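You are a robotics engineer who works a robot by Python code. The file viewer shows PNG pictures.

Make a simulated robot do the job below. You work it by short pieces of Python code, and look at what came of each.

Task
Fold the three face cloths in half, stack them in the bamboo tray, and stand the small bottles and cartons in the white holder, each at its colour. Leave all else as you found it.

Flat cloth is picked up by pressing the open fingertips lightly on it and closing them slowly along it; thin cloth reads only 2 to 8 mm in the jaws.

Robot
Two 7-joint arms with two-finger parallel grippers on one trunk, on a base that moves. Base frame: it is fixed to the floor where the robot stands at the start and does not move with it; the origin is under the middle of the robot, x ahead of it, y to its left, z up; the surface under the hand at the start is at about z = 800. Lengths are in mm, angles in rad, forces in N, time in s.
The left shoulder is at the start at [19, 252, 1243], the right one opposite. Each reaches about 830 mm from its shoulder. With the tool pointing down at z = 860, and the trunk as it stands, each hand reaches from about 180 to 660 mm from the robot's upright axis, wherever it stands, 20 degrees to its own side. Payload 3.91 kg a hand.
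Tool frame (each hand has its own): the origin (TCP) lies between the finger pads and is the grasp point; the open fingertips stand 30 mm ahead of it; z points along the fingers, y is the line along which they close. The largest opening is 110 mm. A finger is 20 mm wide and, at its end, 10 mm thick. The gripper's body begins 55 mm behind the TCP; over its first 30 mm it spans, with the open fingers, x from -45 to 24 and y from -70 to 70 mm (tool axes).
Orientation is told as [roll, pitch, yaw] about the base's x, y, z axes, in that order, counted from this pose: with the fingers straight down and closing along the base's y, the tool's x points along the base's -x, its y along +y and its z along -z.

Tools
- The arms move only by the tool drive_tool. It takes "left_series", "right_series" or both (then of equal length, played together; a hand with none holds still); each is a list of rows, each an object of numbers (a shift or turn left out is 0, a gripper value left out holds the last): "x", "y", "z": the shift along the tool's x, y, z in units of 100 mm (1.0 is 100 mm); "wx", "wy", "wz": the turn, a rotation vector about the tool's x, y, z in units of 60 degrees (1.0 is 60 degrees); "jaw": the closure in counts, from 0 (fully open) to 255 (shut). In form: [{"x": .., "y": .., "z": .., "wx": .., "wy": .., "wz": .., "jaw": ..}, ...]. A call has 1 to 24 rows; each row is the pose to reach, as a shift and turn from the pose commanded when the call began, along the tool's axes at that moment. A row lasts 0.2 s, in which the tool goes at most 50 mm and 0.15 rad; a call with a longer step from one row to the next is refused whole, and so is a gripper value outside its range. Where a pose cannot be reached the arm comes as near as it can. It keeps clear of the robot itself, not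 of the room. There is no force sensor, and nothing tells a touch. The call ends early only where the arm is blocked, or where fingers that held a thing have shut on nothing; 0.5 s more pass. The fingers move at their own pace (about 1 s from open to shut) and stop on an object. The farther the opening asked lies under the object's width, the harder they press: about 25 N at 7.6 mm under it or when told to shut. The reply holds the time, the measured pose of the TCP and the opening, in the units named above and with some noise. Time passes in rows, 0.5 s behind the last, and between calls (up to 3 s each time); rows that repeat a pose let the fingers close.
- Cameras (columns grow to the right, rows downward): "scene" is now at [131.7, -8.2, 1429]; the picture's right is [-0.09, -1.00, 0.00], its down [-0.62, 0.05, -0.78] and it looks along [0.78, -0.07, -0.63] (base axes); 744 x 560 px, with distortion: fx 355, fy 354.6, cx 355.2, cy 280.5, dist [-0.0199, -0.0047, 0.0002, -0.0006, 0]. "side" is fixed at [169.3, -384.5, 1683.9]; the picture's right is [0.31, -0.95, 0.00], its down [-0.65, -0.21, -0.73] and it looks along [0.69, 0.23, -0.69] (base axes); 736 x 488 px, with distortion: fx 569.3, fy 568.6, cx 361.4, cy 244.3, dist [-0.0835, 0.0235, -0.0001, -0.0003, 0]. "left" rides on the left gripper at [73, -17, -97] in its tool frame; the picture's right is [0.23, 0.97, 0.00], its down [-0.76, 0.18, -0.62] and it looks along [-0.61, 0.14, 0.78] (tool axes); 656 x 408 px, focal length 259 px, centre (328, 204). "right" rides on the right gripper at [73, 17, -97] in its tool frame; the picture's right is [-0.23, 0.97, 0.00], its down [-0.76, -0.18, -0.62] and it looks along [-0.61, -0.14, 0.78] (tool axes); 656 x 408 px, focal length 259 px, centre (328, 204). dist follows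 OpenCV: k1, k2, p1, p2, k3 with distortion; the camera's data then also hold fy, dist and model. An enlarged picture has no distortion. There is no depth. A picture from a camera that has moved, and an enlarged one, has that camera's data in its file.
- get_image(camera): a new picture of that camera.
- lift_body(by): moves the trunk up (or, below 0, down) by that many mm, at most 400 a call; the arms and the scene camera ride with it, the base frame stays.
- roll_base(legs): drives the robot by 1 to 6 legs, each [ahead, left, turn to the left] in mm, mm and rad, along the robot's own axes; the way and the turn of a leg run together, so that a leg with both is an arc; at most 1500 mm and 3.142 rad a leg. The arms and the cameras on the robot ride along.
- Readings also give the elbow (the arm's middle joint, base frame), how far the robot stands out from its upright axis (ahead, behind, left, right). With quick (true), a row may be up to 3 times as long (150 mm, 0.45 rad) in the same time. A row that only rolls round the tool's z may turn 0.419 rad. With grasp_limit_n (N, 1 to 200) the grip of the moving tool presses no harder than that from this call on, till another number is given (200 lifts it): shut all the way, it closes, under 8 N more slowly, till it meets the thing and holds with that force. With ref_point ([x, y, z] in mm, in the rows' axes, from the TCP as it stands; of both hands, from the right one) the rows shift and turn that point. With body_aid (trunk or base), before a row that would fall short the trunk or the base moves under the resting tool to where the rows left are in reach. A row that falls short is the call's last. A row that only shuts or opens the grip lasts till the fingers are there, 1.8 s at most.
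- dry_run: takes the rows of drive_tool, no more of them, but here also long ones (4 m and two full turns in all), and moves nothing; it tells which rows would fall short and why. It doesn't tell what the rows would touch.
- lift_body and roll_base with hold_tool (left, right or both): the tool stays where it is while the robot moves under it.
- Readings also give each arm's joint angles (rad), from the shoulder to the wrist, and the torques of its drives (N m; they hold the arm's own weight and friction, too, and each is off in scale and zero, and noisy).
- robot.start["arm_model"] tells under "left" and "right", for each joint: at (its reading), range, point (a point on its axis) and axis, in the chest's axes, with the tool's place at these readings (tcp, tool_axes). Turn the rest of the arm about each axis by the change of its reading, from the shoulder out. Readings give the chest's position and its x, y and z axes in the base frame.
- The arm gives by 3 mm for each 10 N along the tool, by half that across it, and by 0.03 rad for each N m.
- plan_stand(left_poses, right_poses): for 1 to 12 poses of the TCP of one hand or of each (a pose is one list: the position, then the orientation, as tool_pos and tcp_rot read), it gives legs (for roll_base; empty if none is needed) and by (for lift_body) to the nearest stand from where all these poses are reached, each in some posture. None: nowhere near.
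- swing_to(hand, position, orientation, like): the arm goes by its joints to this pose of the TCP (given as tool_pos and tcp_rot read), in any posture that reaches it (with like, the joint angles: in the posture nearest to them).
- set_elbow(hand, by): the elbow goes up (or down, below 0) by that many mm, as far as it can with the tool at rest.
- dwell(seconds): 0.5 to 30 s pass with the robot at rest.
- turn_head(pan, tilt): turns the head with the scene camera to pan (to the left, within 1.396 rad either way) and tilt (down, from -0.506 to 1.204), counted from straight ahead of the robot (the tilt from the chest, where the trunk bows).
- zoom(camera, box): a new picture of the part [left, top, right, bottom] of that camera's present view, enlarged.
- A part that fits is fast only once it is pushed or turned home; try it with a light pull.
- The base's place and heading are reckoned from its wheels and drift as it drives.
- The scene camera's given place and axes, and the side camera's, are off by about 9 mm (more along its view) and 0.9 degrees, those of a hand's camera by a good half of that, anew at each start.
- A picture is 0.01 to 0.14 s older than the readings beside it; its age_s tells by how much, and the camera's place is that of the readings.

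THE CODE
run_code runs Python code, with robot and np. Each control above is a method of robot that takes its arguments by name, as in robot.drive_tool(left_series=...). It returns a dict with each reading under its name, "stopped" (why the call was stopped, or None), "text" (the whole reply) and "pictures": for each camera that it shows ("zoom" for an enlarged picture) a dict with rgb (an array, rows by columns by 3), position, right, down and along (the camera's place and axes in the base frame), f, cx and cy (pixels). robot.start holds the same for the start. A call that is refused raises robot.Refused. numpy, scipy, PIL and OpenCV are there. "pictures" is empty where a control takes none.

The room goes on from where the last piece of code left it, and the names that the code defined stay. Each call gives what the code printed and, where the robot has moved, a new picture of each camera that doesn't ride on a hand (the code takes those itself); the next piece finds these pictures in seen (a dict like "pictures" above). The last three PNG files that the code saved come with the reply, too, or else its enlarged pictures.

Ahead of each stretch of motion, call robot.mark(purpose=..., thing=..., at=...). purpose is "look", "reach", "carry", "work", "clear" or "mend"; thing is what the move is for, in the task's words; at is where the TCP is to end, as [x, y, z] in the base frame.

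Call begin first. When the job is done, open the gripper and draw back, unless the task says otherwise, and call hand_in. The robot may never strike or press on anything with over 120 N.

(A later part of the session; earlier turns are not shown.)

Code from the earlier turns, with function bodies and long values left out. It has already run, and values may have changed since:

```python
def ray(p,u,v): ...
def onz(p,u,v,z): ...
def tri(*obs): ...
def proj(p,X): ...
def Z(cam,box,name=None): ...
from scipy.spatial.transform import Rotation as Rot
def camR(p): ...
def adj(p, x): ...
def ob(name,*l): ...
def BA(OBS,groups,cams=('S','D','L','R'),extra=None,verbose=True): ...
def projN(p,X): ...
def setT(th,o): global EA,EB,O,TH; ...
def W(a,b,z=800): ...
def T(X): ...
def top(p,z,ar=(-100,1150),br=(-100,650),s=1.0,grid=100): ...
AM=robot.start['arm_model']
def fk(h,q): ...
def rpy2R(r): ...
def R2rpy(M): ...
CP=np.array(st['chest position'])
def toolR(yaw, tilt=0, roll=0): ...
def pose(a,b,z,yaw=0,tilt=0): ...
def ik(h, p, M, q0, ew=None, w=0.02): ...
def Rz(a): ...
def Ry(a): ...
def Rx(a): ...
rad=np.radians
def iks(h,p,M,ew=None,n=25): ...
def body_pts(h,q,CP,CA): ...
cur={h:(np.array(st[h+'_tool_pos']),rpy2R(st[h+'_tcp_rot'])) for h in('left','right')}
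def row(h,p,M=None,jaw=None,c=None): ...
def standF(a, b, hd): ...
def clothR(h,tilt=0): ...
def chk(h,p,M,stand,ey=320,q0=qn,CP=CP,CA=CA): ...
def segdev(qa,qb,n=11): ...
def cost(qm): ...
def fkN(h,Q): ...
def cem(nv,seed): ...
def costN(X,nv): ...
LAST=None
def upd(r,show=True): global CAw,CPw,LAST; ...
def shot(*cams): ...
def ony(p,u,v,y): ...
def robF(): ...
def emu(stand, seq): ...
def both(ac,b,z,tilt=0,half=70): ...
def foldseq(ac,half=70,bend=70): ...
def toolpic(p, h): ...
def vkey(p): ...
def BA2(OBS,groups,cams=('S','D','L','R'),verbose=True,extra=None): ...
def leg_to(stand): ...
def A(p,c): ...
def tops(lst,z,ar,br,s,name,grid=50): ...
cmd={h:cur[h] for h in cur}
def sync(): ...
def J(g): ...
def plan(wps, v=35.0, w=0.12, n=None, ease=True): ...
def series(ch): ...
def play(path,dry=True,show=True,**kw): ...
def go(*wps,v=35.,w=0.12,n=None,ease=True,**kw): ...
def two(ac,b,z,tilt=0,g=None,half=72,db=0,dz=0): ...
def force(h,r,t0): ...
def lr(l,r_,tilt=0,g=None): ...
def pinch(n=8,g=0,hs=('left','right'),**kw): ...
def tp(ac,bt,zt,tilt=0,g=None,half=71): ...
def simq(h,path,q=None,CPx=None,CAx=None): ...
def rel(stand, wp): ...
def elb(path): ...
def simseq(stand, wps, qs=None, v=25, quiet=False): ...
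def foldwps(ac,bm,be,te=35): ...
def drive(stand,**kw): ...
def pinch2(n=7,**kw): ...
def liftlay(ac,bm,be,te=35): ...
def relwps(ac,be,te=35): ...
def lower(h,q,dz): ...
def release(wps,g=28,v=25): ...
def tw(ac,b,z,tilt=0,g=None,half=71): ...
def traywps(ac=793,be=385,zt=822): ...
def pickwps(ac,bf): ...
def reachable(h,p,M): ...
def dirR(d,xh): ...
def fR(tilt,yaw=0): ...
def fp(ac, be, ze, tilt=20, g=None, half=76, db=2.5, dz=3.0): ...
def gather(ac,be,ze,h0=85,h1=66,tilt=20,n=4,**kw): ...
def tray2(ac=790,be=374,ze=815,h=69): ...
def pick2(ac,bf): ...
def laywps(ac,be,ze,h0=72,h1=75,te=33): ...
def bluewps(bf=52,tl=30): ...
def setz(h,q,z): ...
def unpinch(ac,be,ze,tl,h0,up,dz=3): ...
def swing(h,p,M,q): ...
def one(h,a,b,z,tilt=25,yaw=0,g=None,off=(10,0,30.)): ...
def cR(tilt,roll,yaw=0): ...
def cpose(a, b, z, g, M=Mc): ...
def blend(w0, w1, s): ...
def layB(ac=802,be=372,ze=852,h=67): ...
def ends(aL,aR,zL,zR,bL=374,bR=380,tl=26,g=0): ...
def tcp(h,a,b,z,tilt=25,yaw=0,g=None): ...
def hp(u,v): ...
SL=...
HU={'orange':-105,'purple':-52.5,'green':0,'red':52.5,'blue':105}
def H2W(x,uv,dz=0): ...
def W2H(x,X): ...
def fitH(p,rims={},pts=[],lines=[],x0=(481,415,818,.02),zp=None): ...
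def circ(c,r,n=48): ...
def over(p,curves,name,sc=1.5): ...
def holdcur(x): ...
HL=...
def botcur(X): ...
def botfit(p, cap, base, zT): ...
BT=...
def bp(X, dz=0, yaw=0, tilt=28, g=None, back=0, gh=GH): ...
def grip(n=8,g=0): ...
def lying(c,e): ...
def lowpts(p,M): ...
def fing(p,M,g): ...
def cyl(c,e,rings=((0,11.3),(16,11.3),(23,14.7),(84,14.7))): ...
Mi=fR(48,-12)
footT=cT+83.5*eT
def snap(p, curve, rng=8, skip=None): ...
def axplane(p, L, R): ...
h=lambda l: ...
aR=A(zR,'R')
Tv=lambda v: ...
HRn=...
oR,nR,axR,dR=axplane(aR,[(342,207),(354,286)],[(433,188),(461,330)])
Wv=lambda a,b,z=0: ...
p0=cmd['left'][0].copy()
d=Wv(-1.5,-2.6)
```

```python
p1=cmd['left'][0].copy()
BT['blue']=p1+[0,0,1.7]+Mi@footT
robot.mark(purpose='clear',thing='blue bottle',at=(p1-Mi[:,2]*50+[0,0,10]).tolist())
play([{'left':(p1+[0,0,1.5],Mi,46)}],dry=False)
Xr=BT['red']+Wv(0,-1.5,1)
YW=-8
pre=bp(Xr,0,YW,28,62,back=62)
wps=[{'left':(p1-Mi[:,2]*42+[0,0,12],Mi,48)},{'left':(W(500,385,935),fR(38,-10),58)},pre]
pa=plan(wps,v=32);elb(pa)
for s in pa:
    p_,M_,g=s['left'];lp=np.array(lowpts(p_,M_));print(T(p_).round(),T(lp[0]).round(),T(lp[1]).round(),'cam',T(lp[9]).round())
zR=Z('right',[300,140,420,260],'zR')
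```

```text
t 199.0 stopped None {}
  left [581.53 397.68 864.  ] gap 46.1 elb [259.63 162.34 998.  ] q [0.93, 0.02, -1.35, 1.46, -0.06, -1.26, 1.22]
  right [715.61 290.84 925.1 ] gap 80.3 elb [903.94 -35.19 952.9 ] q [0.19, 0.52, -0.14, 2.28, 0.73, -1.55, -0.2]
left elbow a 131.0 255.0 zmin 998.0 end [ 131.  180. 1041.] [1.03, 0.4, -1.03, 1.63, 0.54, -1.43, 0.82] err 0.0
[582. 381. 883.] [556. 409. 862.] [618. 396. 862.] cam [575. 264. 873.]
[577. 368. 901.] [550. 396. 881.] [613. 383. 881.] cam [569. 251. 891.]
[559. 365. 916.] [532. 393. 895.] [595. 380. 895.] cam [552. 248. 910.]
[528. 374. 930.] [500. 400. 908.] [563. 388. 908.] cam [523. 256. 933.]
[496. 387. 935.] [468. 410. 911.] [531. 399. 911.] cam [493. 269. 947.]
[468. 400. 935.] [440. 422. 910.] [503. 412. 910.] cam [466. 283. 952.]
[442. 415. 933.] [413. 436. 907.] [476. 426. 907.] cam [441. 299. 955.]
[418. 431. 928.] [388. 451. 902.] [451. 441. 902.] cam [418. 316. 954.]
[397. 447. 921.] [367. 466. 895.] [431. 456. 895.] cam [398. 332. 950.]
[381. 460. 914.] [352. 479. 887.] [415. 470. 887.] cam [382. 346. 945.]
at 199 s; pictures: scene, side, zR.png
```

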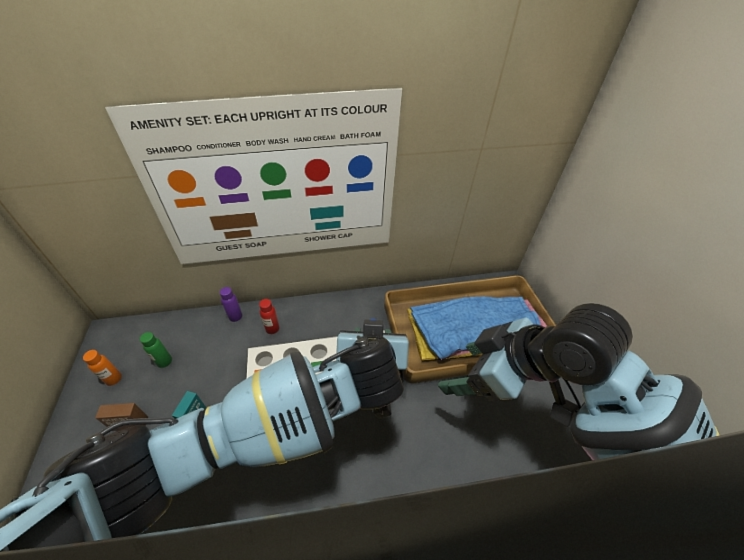

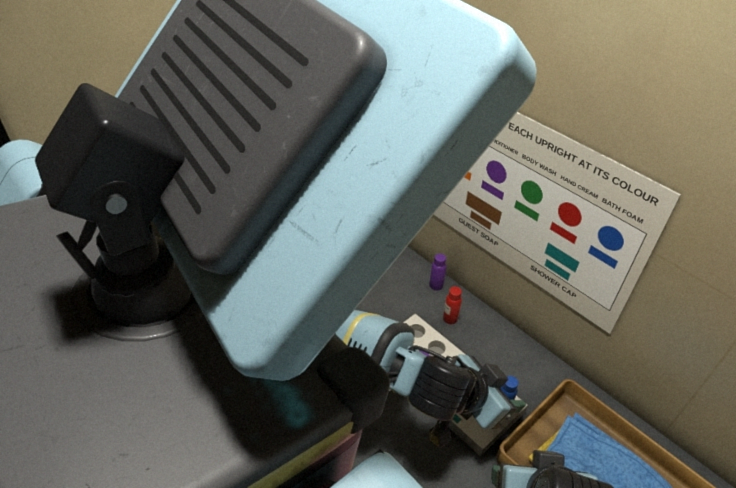

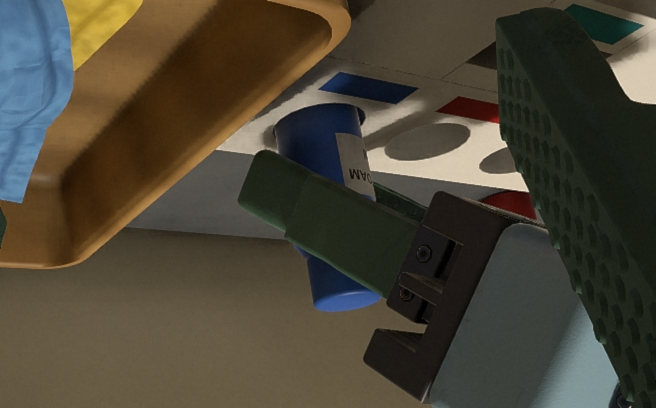

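```python
robot.mark(purpose='reach',thing='red bottle',at=bp(Xr,0,YW)['left'][0].tolist())
r=play(pa)
pL,=shot('left');over(A(pL,'L'),botcur(Xr)+botcur(BT['purple'])+holdcur(HL),'oL',2)
zL=A(Z('left',[230,60,430,260]),'L');over(zL,botcur(Xr)+holdcur(HL),'ozL',2)
```

```text
t 201.4 stopped None {}
  left [381.32 461.14 913.2 ] gap 61.5 elb [ 130.27  181.19 1041.  ] q [1.04, 0.4, -1.03, 1.63, 0.54, -1.42, 0.83]
  right [715.56 290.93 925.  ] gap 80.3 elb [903.84 -35.01 952.1 ] q [0.19, 0.52, -0.14, 2.28, 0.73, -1.55, -0.19]
at 201 s; pictures: scene, side, left.png, oL.png, ozL.png
```

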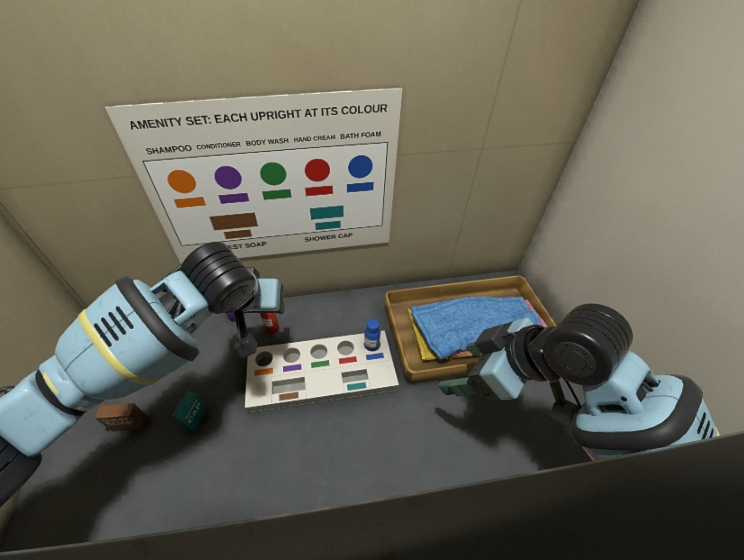

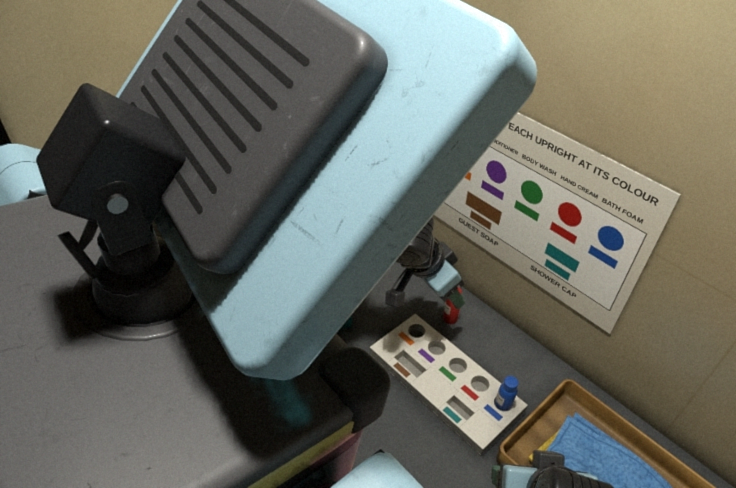

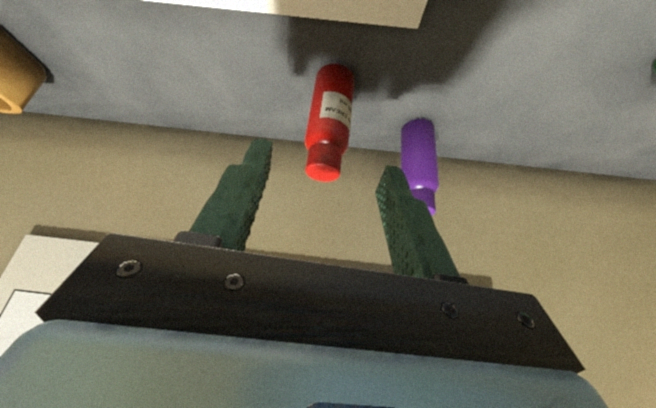

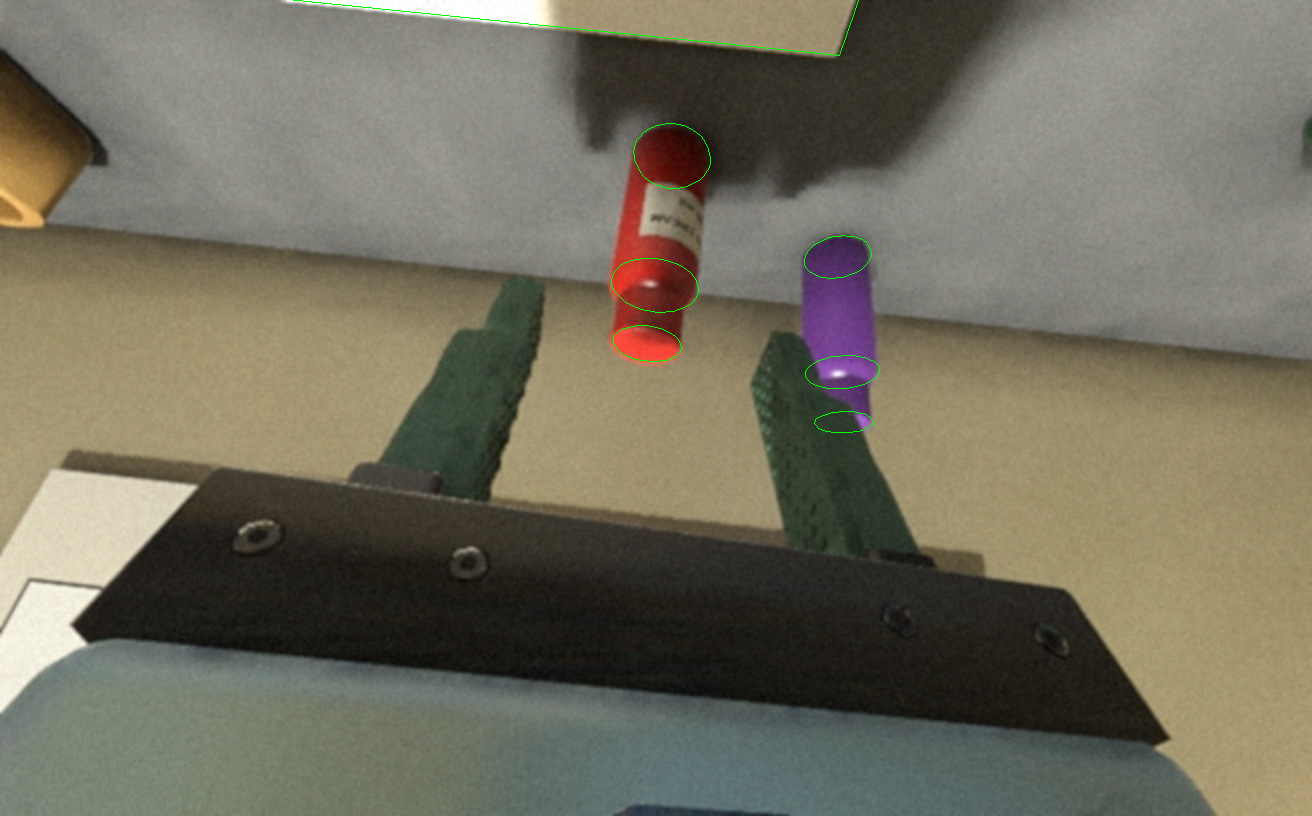

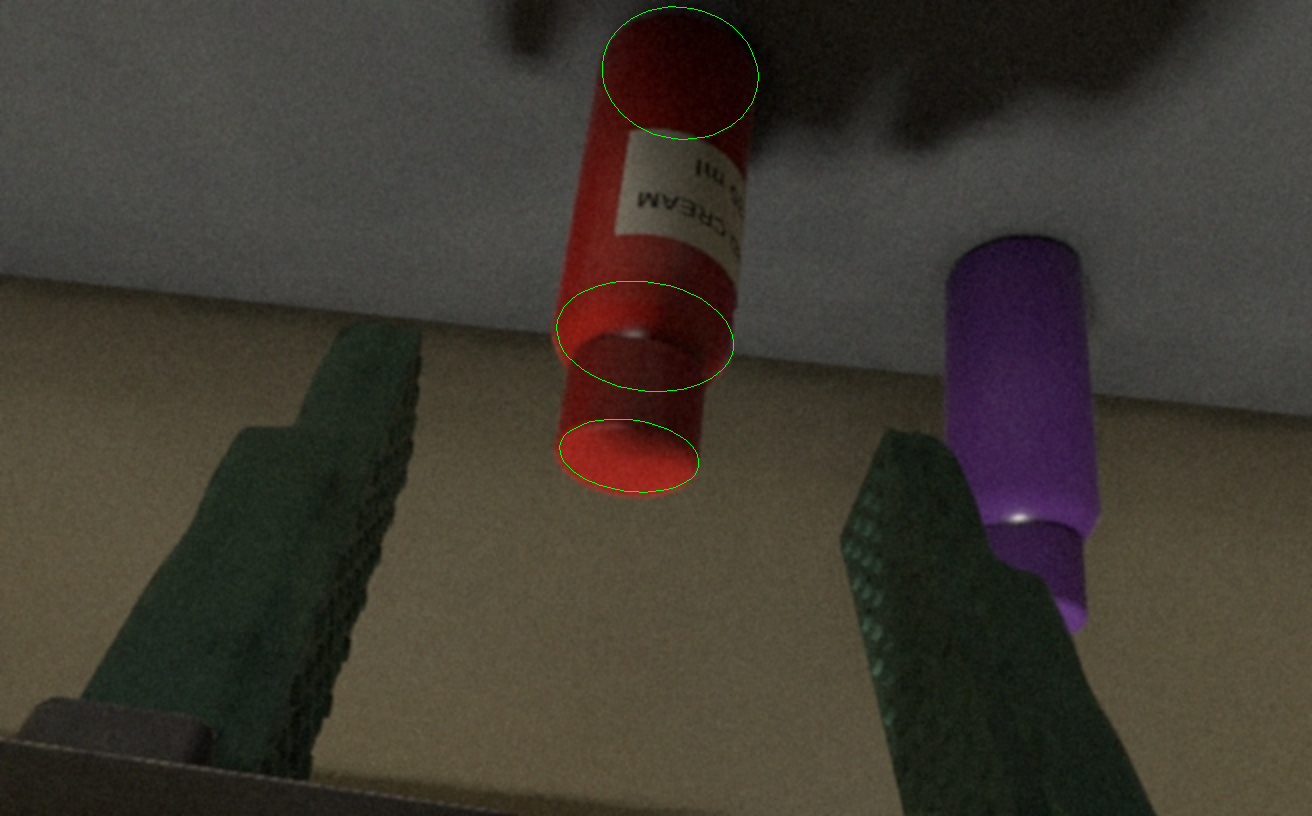

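```python
GO=np.array([0,0,20.]);GH=54
def bp(X,dz=0,yaw=0,tilt=28,g=None,back=0,gh=GH):
    M=fR(tilt,yaw);return {'left':(np.array(X)+[0,0,gh+dz]-M@GO-M[:,2]*back-TRK,M,g)}
TRK=Wv(.3,.9,-.4)
Xr=Xr+Wv(.3,0,0)
r=go(bp(Xr,0,YW,g=58,back=25),bp(Xr,0,YW,g=48),v=22)
def inhand(name='ozL',X=None,box=[230,40,430,260]):
    z=A(Z('left',box),'L');p,M=cur['left'][:2]
    over(z,botcur(X)+holdcur(HL),name,2);return z
zL=inhand(X=Xr)
```

```text
t 202.5 stopped None {}
  left [385.03 485.96 864.7 ] gap 49.4 elb [ 150.63  183.66 1036.  ] q [1.03, 0.34, -1.08, 1.42, 0.52, -1.27, 0.78]
  right [715.56 290.93 924.9 ] gap 80.3 elb [903.97 -35.05 952.8 ] q [0.19, 0.52, -0.14, 2.28, 0.73, -1.55, -0.2]
at 202 s; pictures: scene, side, ozL.png
```

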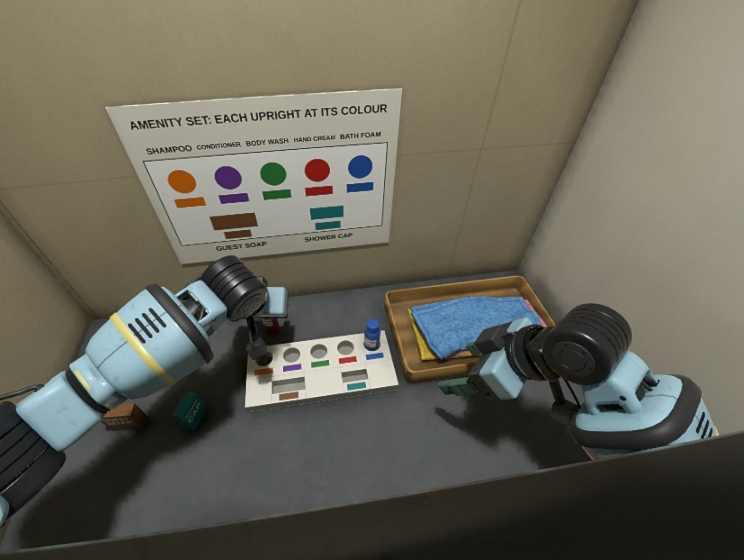

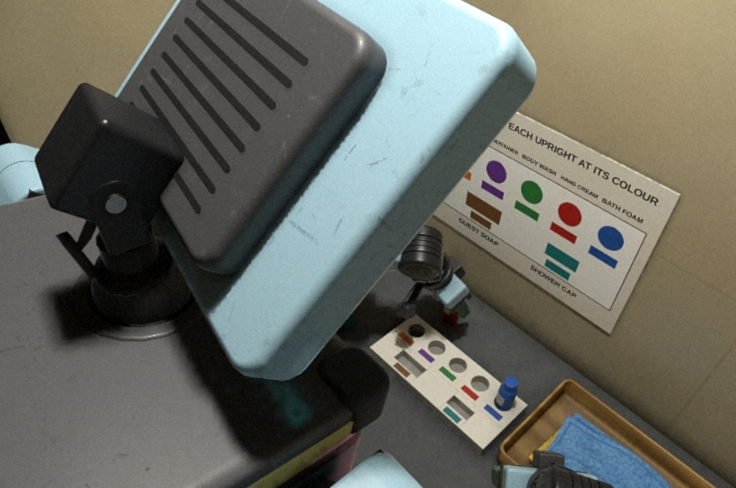

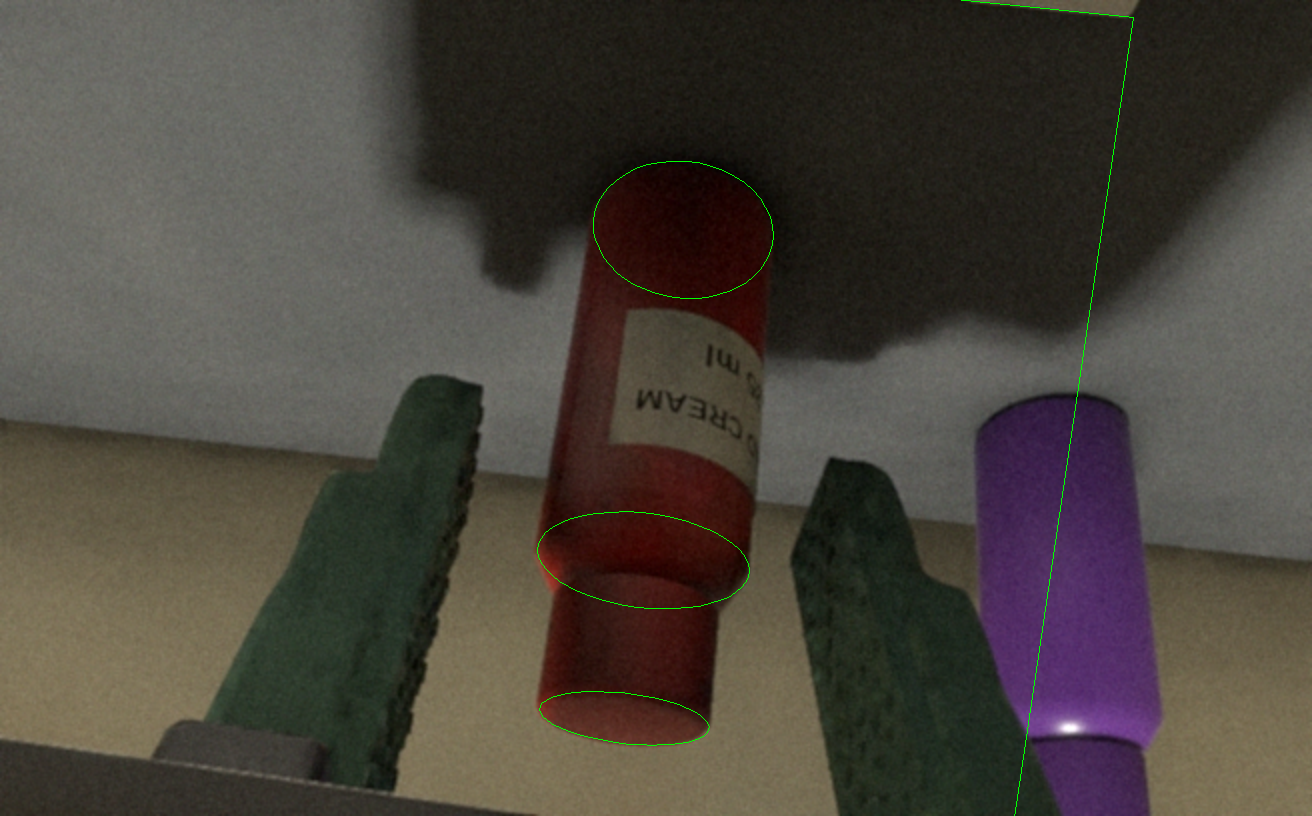

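```python
r=grip(8)
HC2=HL+np.array([-.8,-1.2,3,0.003])
def hole(n,z):
    X=H2W(HC2,(HU[n],0));X[2]=z;return X
YP=-12
Xh=hole('red',828)
robot.mark(purpose='carry',thing='red bottle',at=bp(hole('red',799),0,YP)['left'][0].tolist())
r=go(bp(Xr,28,YW,g=0),bp((Xr+Xh)/2*[1,1,0]+[0,0,848],0,-10,g=0),bp(Xh+Wv(-6,2,10),0,YP,g=0),bp(Xh,0,YP,g=0),v=28)
def heldfoot():
    p,M=cur['left'][:2];return p+M@GO-M@fR(28,0).T@np.array([0,0,GH])
zL=A(Z('left',[220,20,460,240]),'L');over(zL,botcur(heldfoot())+holdcur(HC2),'ozL',2)
aR=A(Z('right',[330,140,450,230]),'R');over(aR,holdcur(HRn),'ozR',2)
```

```text
t 204.2 stopped None {}
  left [385.24 486.2  864.6 ] gap 29.2 elb [ 150.9   183.01 1036.1 ] q [1.03, 0.34, -1.08, 1.41, 0.52, -1.26, 0.78]
  right [715.56 290.93 925.  ] gap 80.3 elb [903.97 -35.05 952.8 ] q [0.19, 0.52, -0.14, 2.28, 0.73, -1.55, -0.2]
t 206.4 stopped None {}
  left [531.48 403.83 899.6 ] gap 29.2 elb [ 233.84  189.97 1026.1 ] q [1.03, 0.09, -1.18, 1.54, 0.39, -1.5, 0.98]
  right [715.56 290.93 925.1 ] gap 80.3 elb [903.97 -35.05 952.8 ] q [0.19, 0.52, -0.14, 2.28, 0.73, -1.55, -0.2]
at 206 s; pictures: scene, side, ozL.png, ozR.png
```

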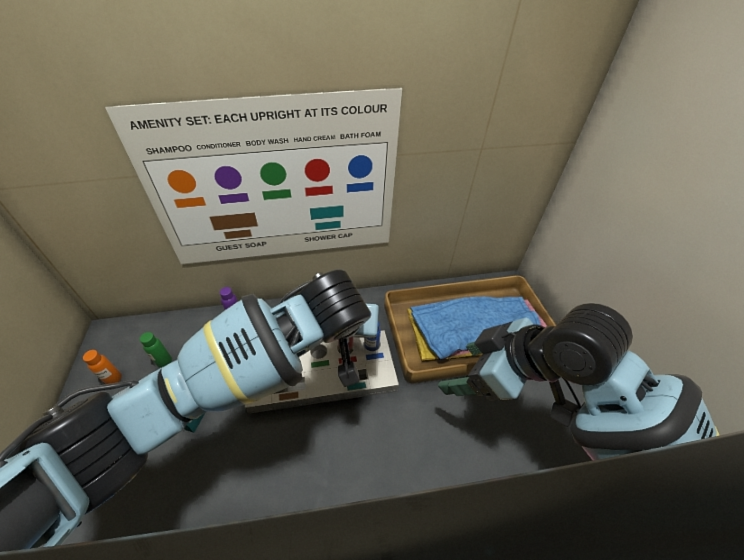

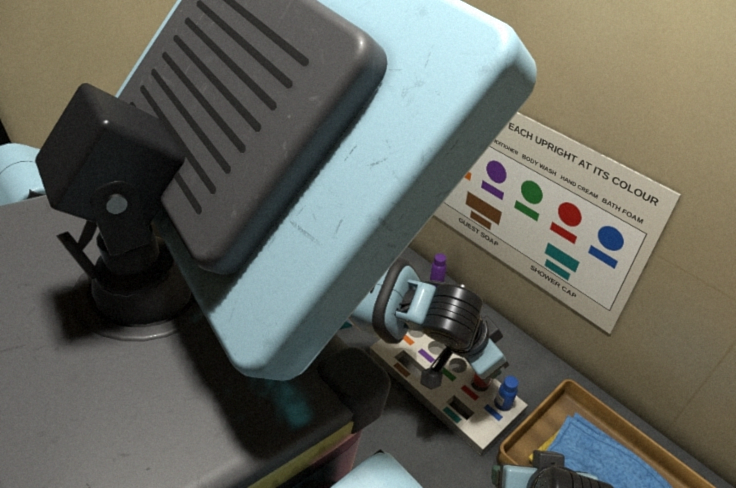

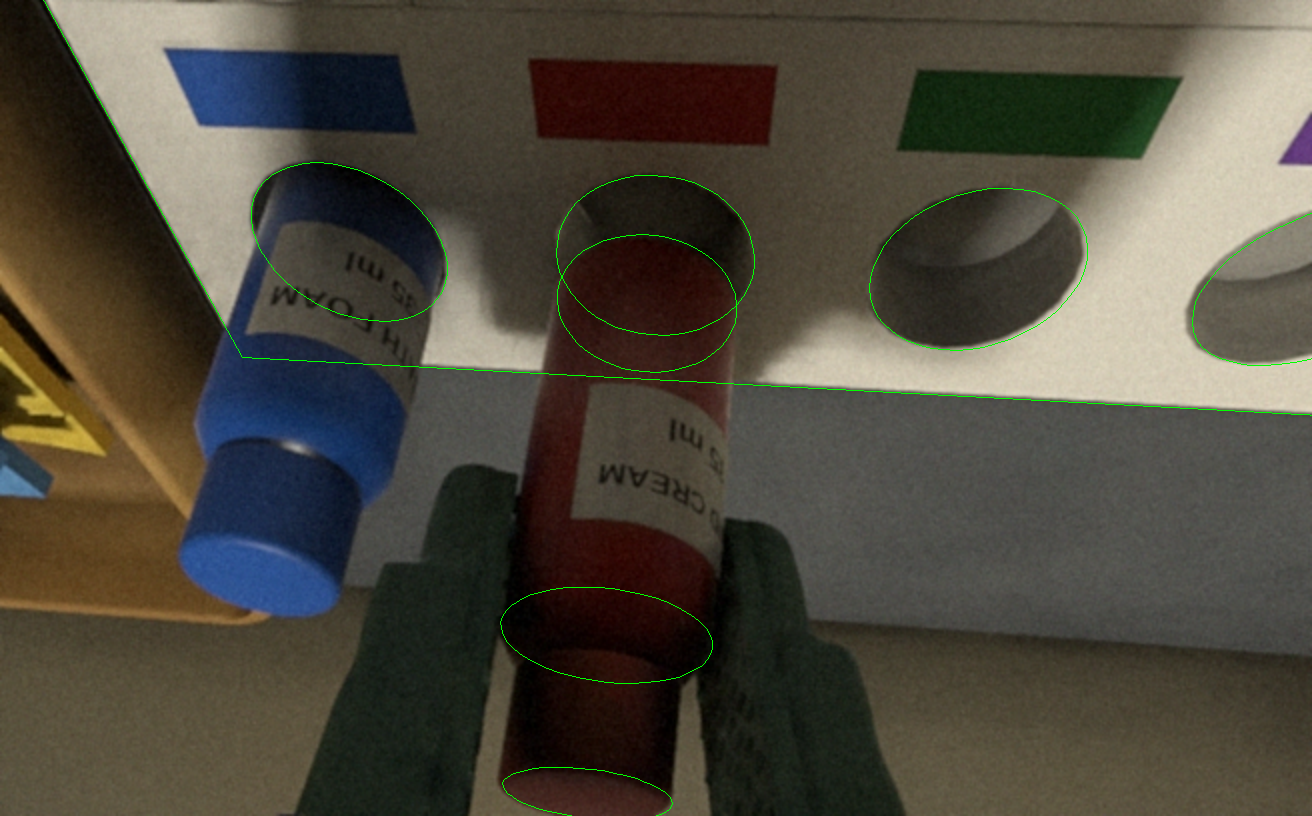

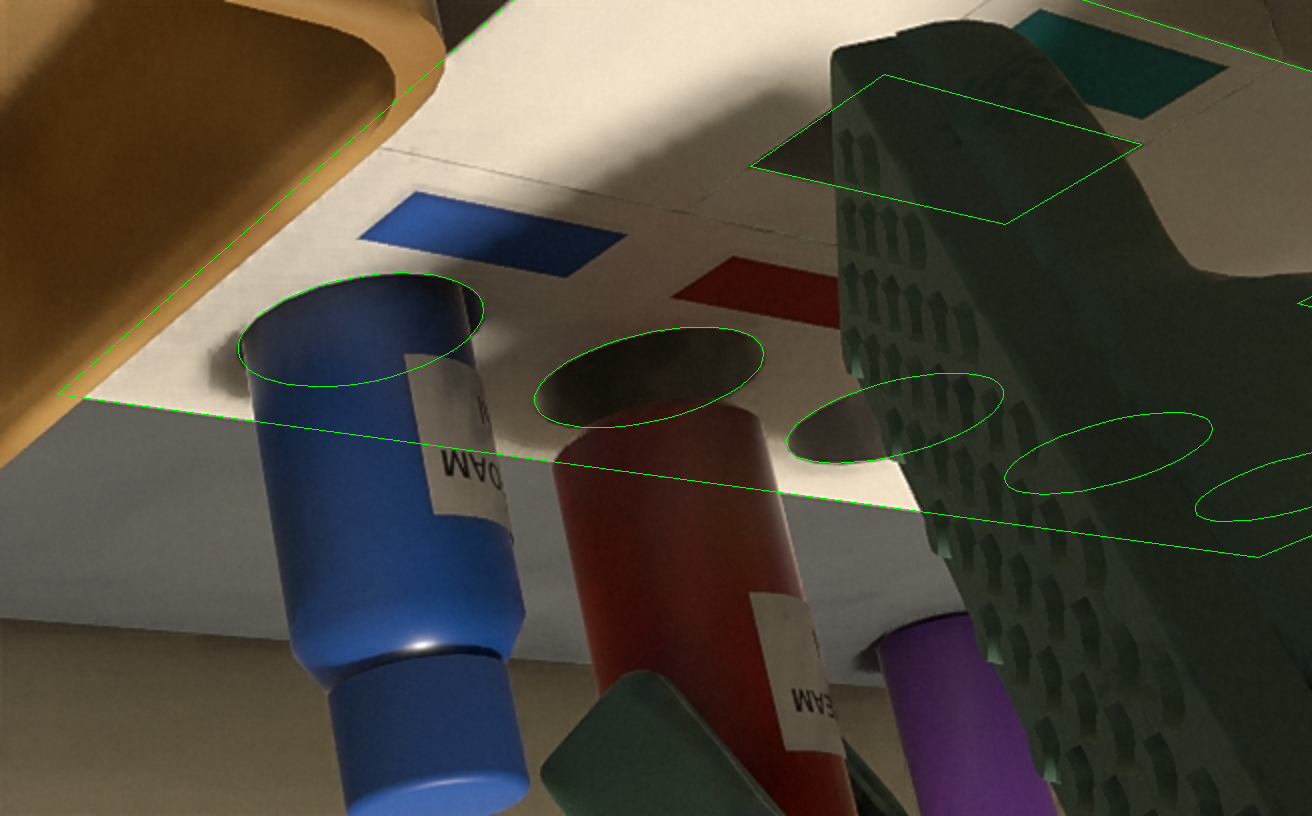

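```python
HC2[1]-=.7
r=go(bp(hole('red',818),0,YP,g=0),bp(hole('red',798.5),0,YP,g=0),v=8)
print('dz',(cur['left'][0]-cmd['left'][0])[2],T(heldfoot()))
zL=A(Z('left',[220,20,460,260]),'L');over(zL,botcur(heldfoot())+holdcur(HC2),'ozL',2)
zR=Z('right',[330,140,450,250],'zR')
pL,=shot('left')
```

```text
t 207.7 stopped None {}
  left [530.71 403.37 871.2 ] gap 29.2 elb [ 235.35  181.69 1016.1 ] q [1.0, 0.09, -1.2, 1.49, 0.36, -1.43, 0.97]
  right [715.56 290.93 925.2 ] gap 80.3 elb [903.97 -35.05 952.8 ] q [0.19, 0.52, -0.14, 2.28, 0.73, -1.55, -0.2]
dz 0.6410481428215462 [532.74 412.78 799.57]
at 208 s; pictures: scene, side, ozL.png, zR.png, left.png
```

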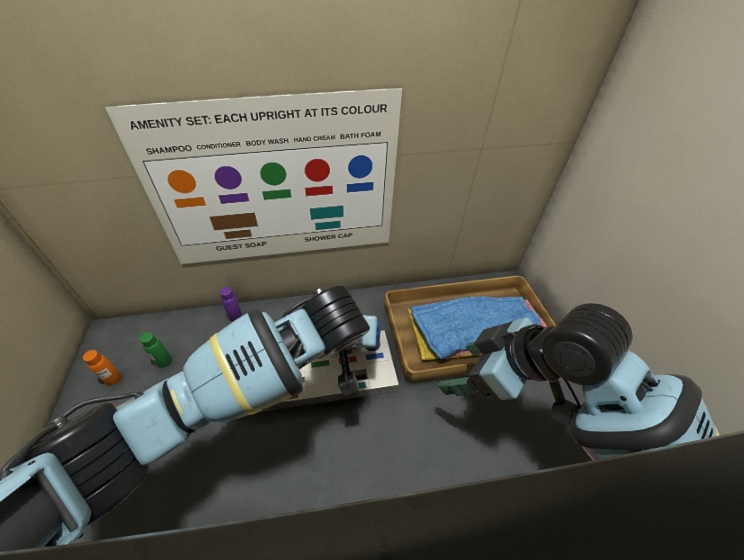

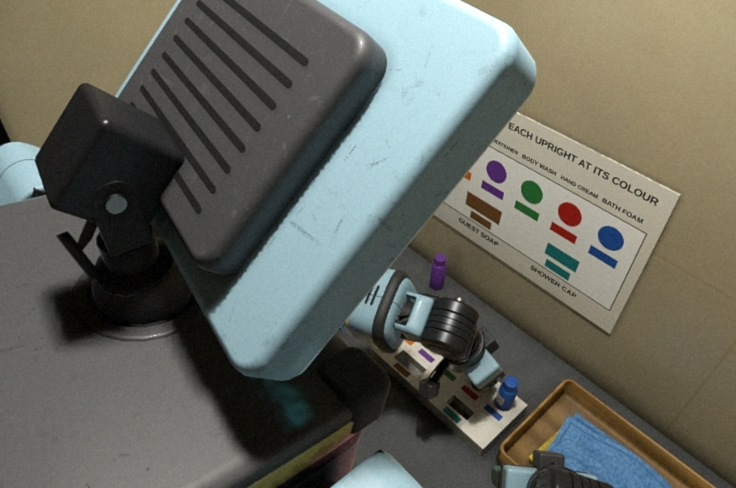

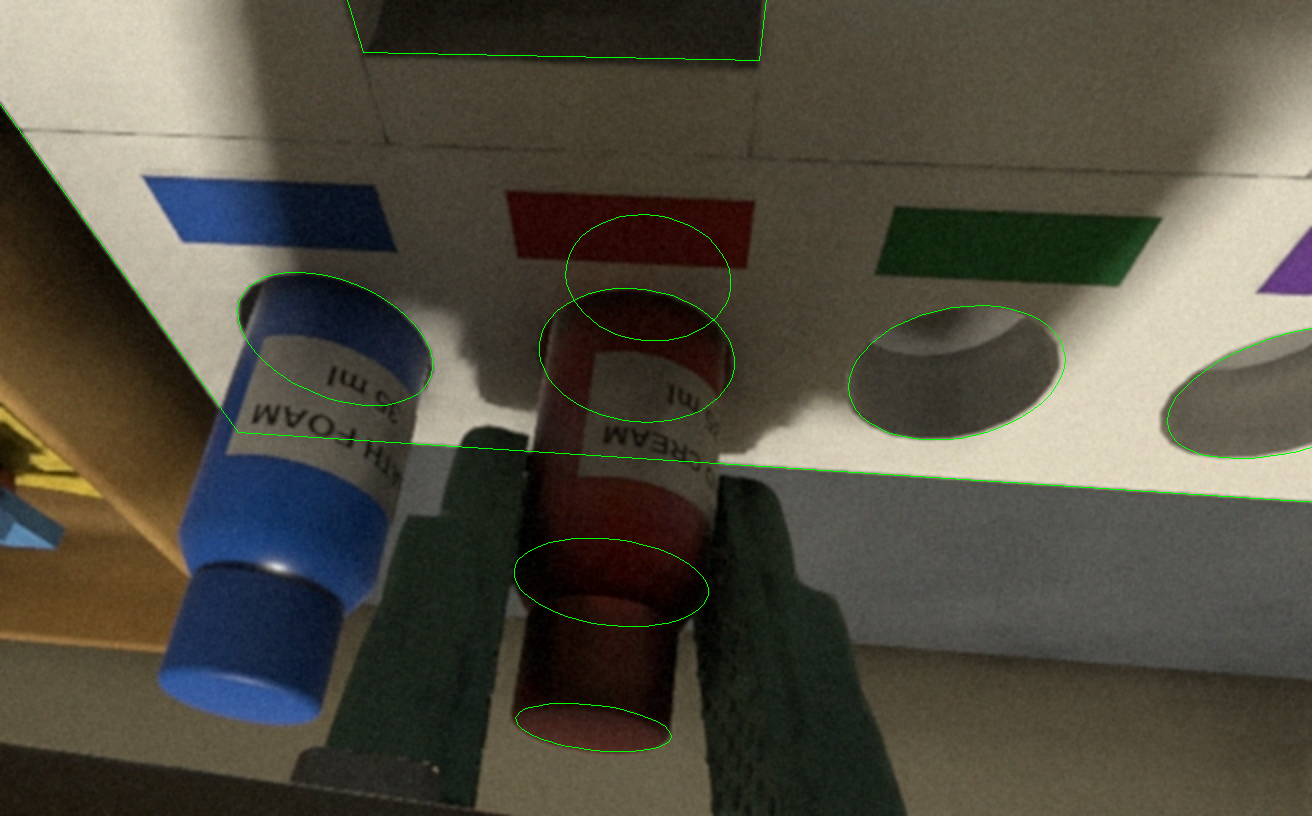

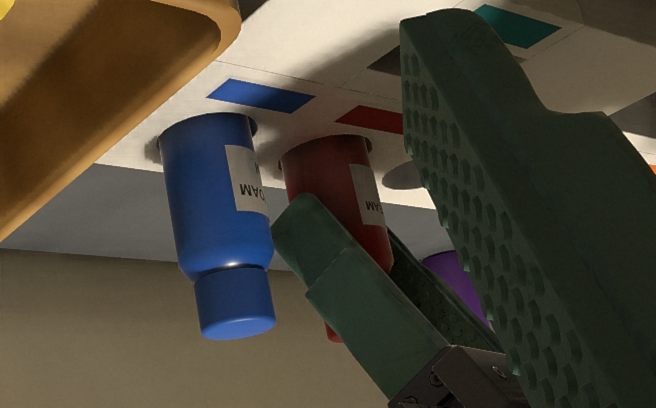

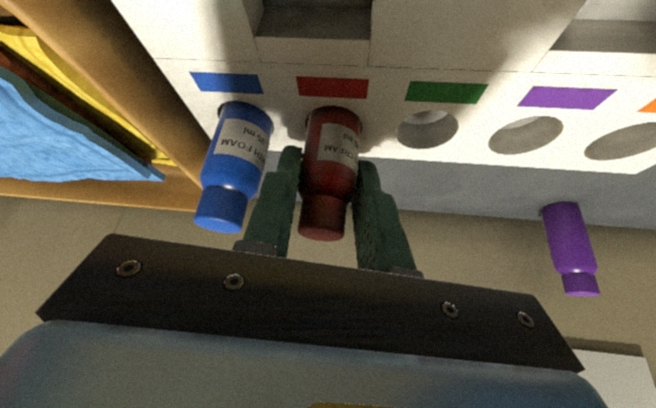

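```python
zS=A(Z('scene',[60,270,280,440]),'S')
Xg=W(174.5,449,793);Xo=W(86,422,793);Xp=BT['purple']+Wv(.5,-1.5,1)
over(zS,botcur(Xg)+botcur(Xo)+botcur(Xp),'ozS',1.7)
for X,n in((Xg,'g'),(Xp,'p'),(Xo,'o')):
  for yw in(0,15,30,45,60):
    pa=plan([bp(hole('red',799),0,YP,g=38,back=55),bp(X,0,yw,back=62),bp(X,0,yw)]);print(n,yw,end=' ');elb(pa)
```

```text
g 0 left elbow a -19.0 232.0 zmin 1016.0 end [   5.   93. 1060.] [0.83, 0.83, -0.9, 1.7, 0.67, -1.16, 0.73] err 0.0
g 15 left elbow a 4.0 232.0 zmin 1014.0 end [  23.  100. 1045.] [0.82, 0.76, -0.87, 1.7, 0.53, -1.31, 1.0] err 0.0
g 30 left elbow a 34.0 231.0 zmin 1012.0 end [  46.  111. 1032.] [0.82, 0.68, -0.84, 1.66, 0.43, -1.46, 1.22] err 0.0
g 45 left elbow a 66.0 232.0 zmin 1009.0 end [  71.  123. 1021.] [0.83, 0.58, -0.81, 1.6, 0.34, -1.61, 1.42] err 0.0
g 60 left elbow a 97.0 232.0 zmin 1006.0 end [  99.  136. 1014.] [0.85, 0.49, -0.76, 1.5, 0.27, -1.73, 1.59] err 0.0
p 0 left elbow a 103.0 231.0 zmin 1019.0 end [ 131.  184. 1046.] [1.05, 0.39, -0.99, 1.28, 0.55, -1.21, 0.73] err 0.0
p 15 left elbow a 133.0 231.0 zmin 1019.0 end [ 154.  190. 1042.] [1.05, 0.32, -0.97, 1.24, 0.42, -1.32, 0.99] err 0.0
p 30 left elbow a 166.0 232.0 zmin 1018.0 end [ 181.  197. 1042.] [1.06, 0.24, -0.94, 1.15, 0.32, -1.43, 1.21] err 0.0
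p 45 left elbow a 200.0 232.0 zmin 1018.0 end [ 212.  206. 1048.] [1.09, 0.14, -0.9, 1.02, 0.25, -1.51, 1.42] err 0.0
p 60 left elbow a 213.0 246.0 zmin 1018.0 end [ 246.  217. 1063.] [1.14, 0.04, -0.85, 0.82, 0.18, -1.56, 1.61] err 0.0
o 0 left elbow a -65.0 231.0 zmin 1015.0 end [ -41.   48. 1095.] [0.75, 1.05, -0.86, 1.71, 0.81, -1.0, 0.62] err 0.0
o 15 left elbow a -51.0 232.0 zmin 1013.0 end [ -29.   55. 1078.] [0.73, 0.98, -0.81, 1.73, 0.66, -1.15, 0.92] err 0.0
o 30 left elbow a -28.0 231.0 zmin 1012.0 end [ -11.   65. 1060.] [0.72, 0.9, -0.77, 1.72, 0.54, -1.33, 1.16] err 0.0
o 45 left elbow a 2.0 231.0 zmin 1010.0 end [  11.   79. 1042.] [0.73, 0.8, -0.73, 1.68, 0.45, -1.49, 1.36] err 0.0
o 60 left elbow a 32.0 232.0 zmin 1007.0 end [  37.   94. 1027.] [0.75, 0.7, -0.68, 1.6, 0.37, -1.64, 1.53] err 0.0
at 208 s; pictures: ozS.png
```

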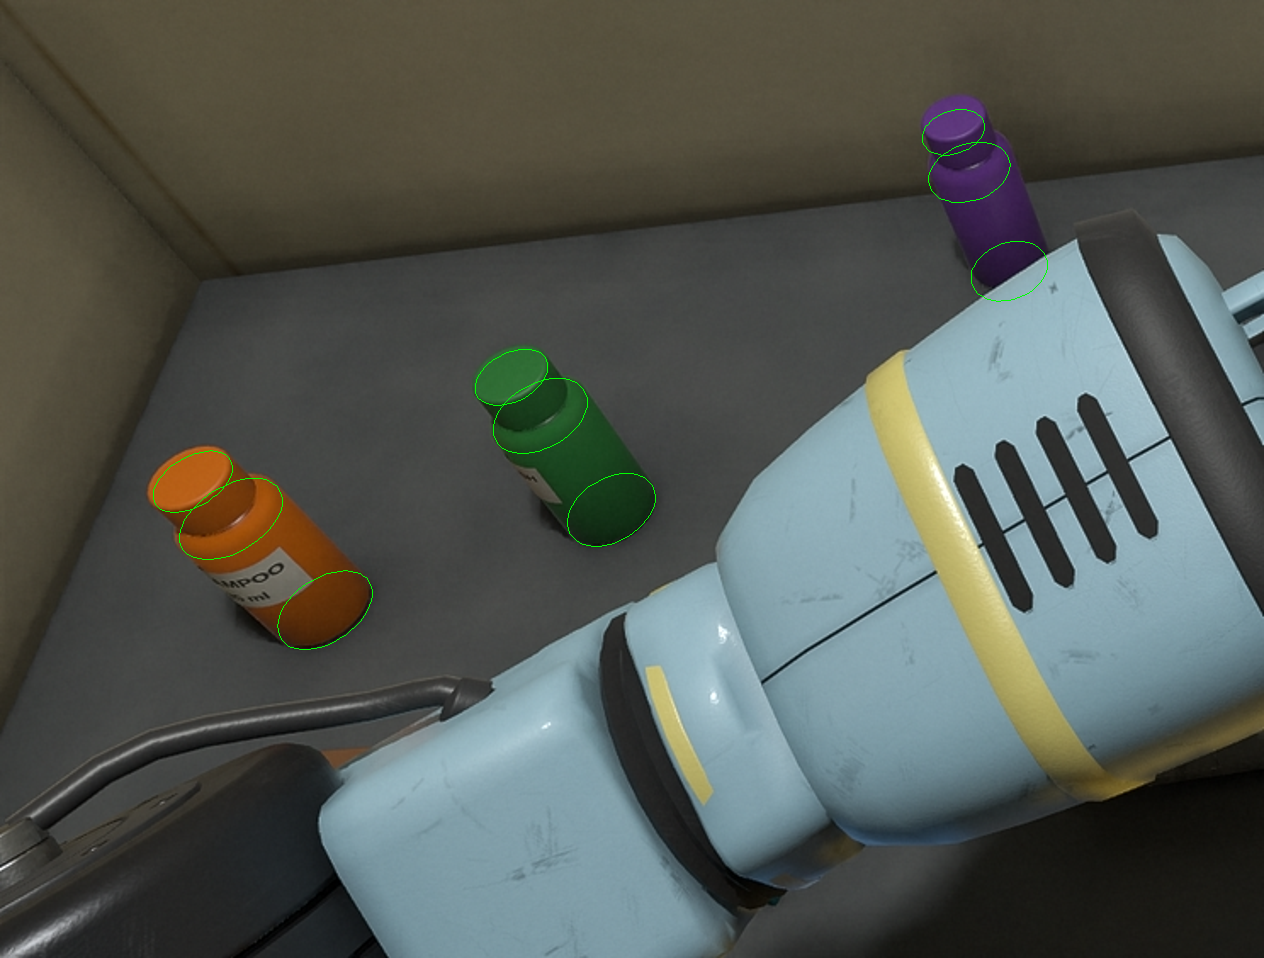

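```python
print(AM['left']['range'],T(CP),T(CPw),[k for k in LAST if k not in('pictures',)])
def swivel(h,q,dz,CAx=None):
    q=np.array(q,float);CAx=CAw if CAx is None else CAx;p0,M0,pts,ax=fk(h,q);z0=(CAx@pts[3])[2]
    for it in range(200):
        pp,MM,pts,ax=fk(h,q);ez=z0+dz-(CAx@pts[3])[2]
        if abs(ez)<.5:break
        Jm=np.r_[np.cross(ax,pp-pts).T/1000,ax.T*.3];n=np.linalg.svd(Jm)[2][-1]
        dzn=(CAx@(fk(h,q+n*1e-3)[2][3]-pts[3]))[2]/1e-3
        if abs(dzn)<3:break
        e=np.r_[(p0-pp)/1000,Rot.from_matrix(M0@MM.T).as_rotvec()*.3]
        q=q+n*np.clip(ez/dzn,-.03,.03)+np.linalg.pinv(Jm)@e
    return q
q0=np.array(LAST['left_joint angles'])
print(T(CPw+CAw@fk('left',q0)[2][0]),[T(CPw+CAw@x).round() for x in fk('left',q0)[2]])
for dz in(0,-20,-40,-60):
    q=swivel('left',q0,dz);print(dz,q.round(2),T(CPw+CAw@fk('left',q)[2][3]).round())
```

```text
[[-1.15192, 2.96706], [-0.40143, 2.56563], [-2.56563, 2.56563], [0.03491, 2.51327], [-2.86234, 2.86234], [-2.00713, 2.00713], [-3.00197, 3.00197]] [ 553.69 -455.28 1246.8 ] [ 488.86  -82.39 1247.4 ] ['stopped', 'text', 'time', 'left_tool_pos', 'left_tcp_rot', 'left_finger_gap', 'left_joint angles', 'left_joint torques', 'left_elbow', 'right_tool_pos', 'right_tcp_rot', 'right_finger_gap', 'right_joint angles', 'right_joint torques', 'right_elbow', "left joints allow a turn about the tool's z of", 'trunk travel left (down, up)', 'robot x, y, heading', 'stands out', 'chest position', 'chest axes', 'head pan, tilt']
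[ 306.79  -63.48 1243.34] [array([ 307.,  -63., 1243.]), array([ 237.,  -64., 1243.]), array([ 228.,    7., 1173.]), array([ 235.,  182., 1016.]), array([ 320.,  238., 1009.]), array([ 512.,  315., 1039.]), array([518., 341., 990.])]
0 [ 1.    0.09 -1.2   1.49  0.36 -1.43  0.97] [ 235.  182. 1016.]
-20 [ 0.9   0.04 -1.07  1.49  0.26 -1.47  0.86] [248. 161. 996.]
-40 [ 0.79 -0.03 -0.92  1.49  0.13 -1.5   0.72] [270. 135. 976.]
-60 [ 0.6  -0.22 -0.62  1.49 -0.15 -1.49  0.43] [328.  82. 957.]
at 208 s; pictures: none, as the robot has not moved
```

```python
Xs=W(140,330,793);Xc=W(245,325,793)
slot=lambda n,z:H2W(np.r_[HC2[:2],z,HC2[3]],np.mean(SL[n],axis=0))
print(SL.keys())
sn,cn=list(SL.keys())
def seqs(yg=30,yo=45,tl=28):
    return [('g',[bp(Xg,0,yg,back=62),bp(Xg,0,yg)]),('h3',[bp(hole('green',900),0,0),bp(hole('green',799),0,-8)]),('o',[bp(hole('green',799),0,-8,back=60),bp(Xo,0,yo,back=62),bp(Xo,0,yo)]),('h1',[bp(hole('orange',850),0,0),bp(hole('orange',799),0,-5)]),
     ('s',[bp(Xs,0,0,tl,back=60,gh=38),bp(Xs,0,0,tl,gh=38)]),('ss',[bp(slot(sn,850),0,2,tl,gh=38),bp(slot(sn,799),0,2,tl,gh=38)]),('c',[bp(Xc,0,65,tl,back=60,gh=45),bp(Xc,0,65,tl,gh=45)]),('cs',[bp(slot(cn,850),0,2,tl,gh=45),bp(slot(cn,799),0,2,tl,gh=45)])]
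def trial(b,lift,sw,S,a=487.5,hd=0,start=None):
    sv=dict(cmd);CPx=CPw+Wv(a-487.5,b+79.8,lift);CAx=Rz(rad(hd))@CAw
    st=start or bp(hole('purple',799),0,-5,back=60)
    pth=plan([st]);q=simq('left',pth)[-1][0]
    for f in np.linspace(0,1,8):q=simq('left',[st],q,CPw+(CPx-CPw)*f,Rz(rad(hd*f))@CAw)[-1][0]
    q=swivel('left',q,sw,CAx);s='';cmd['left']=st['left'][:2]
    for n,w in S:
        pth=plan(w,50);o=simq('left',pth,q,CPx,CAx);q=o[-1][0];E=np.array([T(x[1]) for x in o]);Q=np.array([x[0] for x in o]);cmd['left']=w[-1]['left'][:2]
        s+='%s a%d z%d q2 %.2f q4 %.1f q6 %.1f%s|'%(n,E[:,0].min(),E[:,2].min(),Q[:,1].min(),Q[:,3].min(),Q[:,5].min(),' ERR%d'%max(x[2] for x in o) if max(x[2] for x in o)>1 else '')
    cmd.update(sv);print(b,lift,sw,s)
for b in(-80,-150,-200):
  for sw in(0,-40,-70):trial(b,0,sw,seqs())
```

```text
dict_keys(['soap', 'cap'])
-80 0 0 g a33 z1017 q2 0.44 q4 1.7 q6 -1.7|h3 a56 z1012 q2 0.16 q4 1.6 q6 -1.8|o a0 z1015 q2 0.22 q4 1.7 q6 -1.8|h1 a18 z1014 q2 0.44 q4 1.7 q6 -1.7|s a-76 z1019 q2 0.58 q4 1.9 q6 -1.5|ss a-43 z984 q2 0.35 q4 1.9 q6 -1.7|c a54 z972 q2 0.30 q4 1.9 q6 -2.0|cs a70 z1080 q2 0.07 q4 1.6 q6 -1.8|
-80 0 -40 g a76 z976 q2 0.32 q4 1.7 q6 -1.8|h3 a95 z979 q2 0.05 q4 1.6 q6 -1.9|o a44 z973 q2 0.14 q4 1.7 q6 -1.8|h1 a61 z975 q2 0.32 q4 1.7 q6 -1.8|s a-57 z977 q2 0.46 q4 1.9 q6 -1.5|ss a-14 z951 q2 0.25 q4 1.9 q6 -1.8|c a178 z919 q2 -0.24 q4 1.9 q6 -2.0|cs a303 z920 q2 -0.35 q4 1.6 q6 -1.8|
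-80 0 -70 g a137 z942 q2 0.15 q4 1.7 q6 -1.8|h3 a152 z954 q2 -0.09 q4 1.6 q6 -1.9|o a111 z939 q2 0.01 q4 1.7 q6 -1.9|h1 a123 z944 q2 0.15 q4 1.7 q6 -1.8|s a15 z941 q2 0.28 q4 1.9 q6 -1.6|ss a51 z926 q2 0.09 q4 1.9 q6 -1.8|c a224 z920 q2 -0.25 q4 1.9 q6 -2.0|cs a304 z921 q2 -0.35 q4 1.6 q6 -1.8|
-150 0 0 g a67 z1035 q2 0.37 q4 1.3 q6 -1.6|h3 a93 z1034 q2 0.10 q4 1.3 q6 -1.7|o a36 z1030 q2 0.15 q4 1.4 q6 -1.7|h1 a57 z1028 q2 0.36 q4 1.4 q6 -1.6|s a-51 z1028 q2 0.48 q4 1.7 q6 -1.4|ss a-13 z1000 q2 0.30 q4 1.6 q6 -1.6|c a88 z991 q2 0.24 q4 1.6 q6 -2.0|cs a101 z1055 q2 0.03 q4 1.3 q6 -1.8|
-150 0 -40 g a109 z991 q2 0.24 q4 1.3 q6 -1.7|h3 a131 z1003 q2 -0.01 q4 1.3 q6 -1.7|o a81 z985 q2 0.05 q4 1.4 q6 -1.8|h1 a99 z990 q2 0.23 q4 1.4 q6 -1.7|s a-15 z986 q2 0.35 q4 1.7 q6 -1.5|ss a25 z964 q2 0.18 q4 1.6 q6 -1.7|c a202 z936 q2 -0.16 q4 1.6 q6 -2.0|cs a279 z937 q2 -0.31 q4 1.3 q6 -1.8|
-150 0 -70 g a174 z958 q2 0.05 q4 1.3 q6 -1.7|h3 a188 z978 q2 -0.17 q4 1.3 q6 -1.7|o a149 z951 q2 -0.10 q4 1.4 q6 -1.8|h1 a162 z961 q2 0.03 q4 1.4 q6 -1.7|s a73 z943 q2 0.14 q4 1.7 q6 -1.6|ss a105 z937 q2 -0.02 q4 1.6 q6 -1.7|c a260 z936 q2 -0.16 q4 1.6 q6 -2.0|cs a280 z937 q2 -0.31 q4 1.3 q6 -1.8|
-200 0 0 g a94 z1049 q2 0.31 q4 1.0 q6 -1.5|h3 a128 z1056 q2 0.03 q4 1.0 q6 -1.6|o a66 z1042 q2 0.07 q4 1.1 q6 -1.6|h1 a91 z1042 q2 0.28 q4 1.2 q6 -1.5|s a-28 z1038 q2 0.40 q4 1.4 q6 -1.3|ss a12 z1014 q2 0.23 q4 1.4 q6 -1.5|c a134 z1007 q2 0.19 q4 1.4 q6 -2.0|cs a145 z1025 q2 -0.06 q4 1.1 q6 -1.8|
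-200 0 -40 g a139 z1005 q2 0.17 q4 1.0 q6 -1.6|h3 a163 z1029 q2 -0.08 q4 1.0 q6 -1.6|o a113 z996 q2 -0.03 q4 1.1 q6 -1.7|h1 a131 z1006 q2 0.14 q4 1.2 q6 -1.6|s a21 z989 q2 0.25 q4 1.4 q6 -1.5|ss a61 z977 q2 0.10 q4 1.4 q6 -1.6|c a227 z961 q2 -0.05 q4 1.4 q6 -2.0|cs a245 z962 q2 -0.25 q4 1.1 q6 -1.8|
-200 0 -70 g a227 z972 q2 -0.17 q4 1.0 q6 -1.6|h3 a242 z1005 q2 -0.35 q4 1.0 q6 -1.6|o a202 z964 q2 -0.29 q4 1.1 q6 -1.7|h1 a219 z980 q2 -0.19 q4 1.2 q6 -1.5|s a170 z932 q2 -0.10 q4 1.4 q6 -1.6|ss a196 z935 q2 -0.26 q4 1.4 q6 -1.6|c a319 z957 q2 -0.36 q4 1.4 q6 -1.8|cs a329 z964 q2 -0.37 q4 1.1 q6 -1.6|
at 208 s; pictures: none, as the robot has not moved
```

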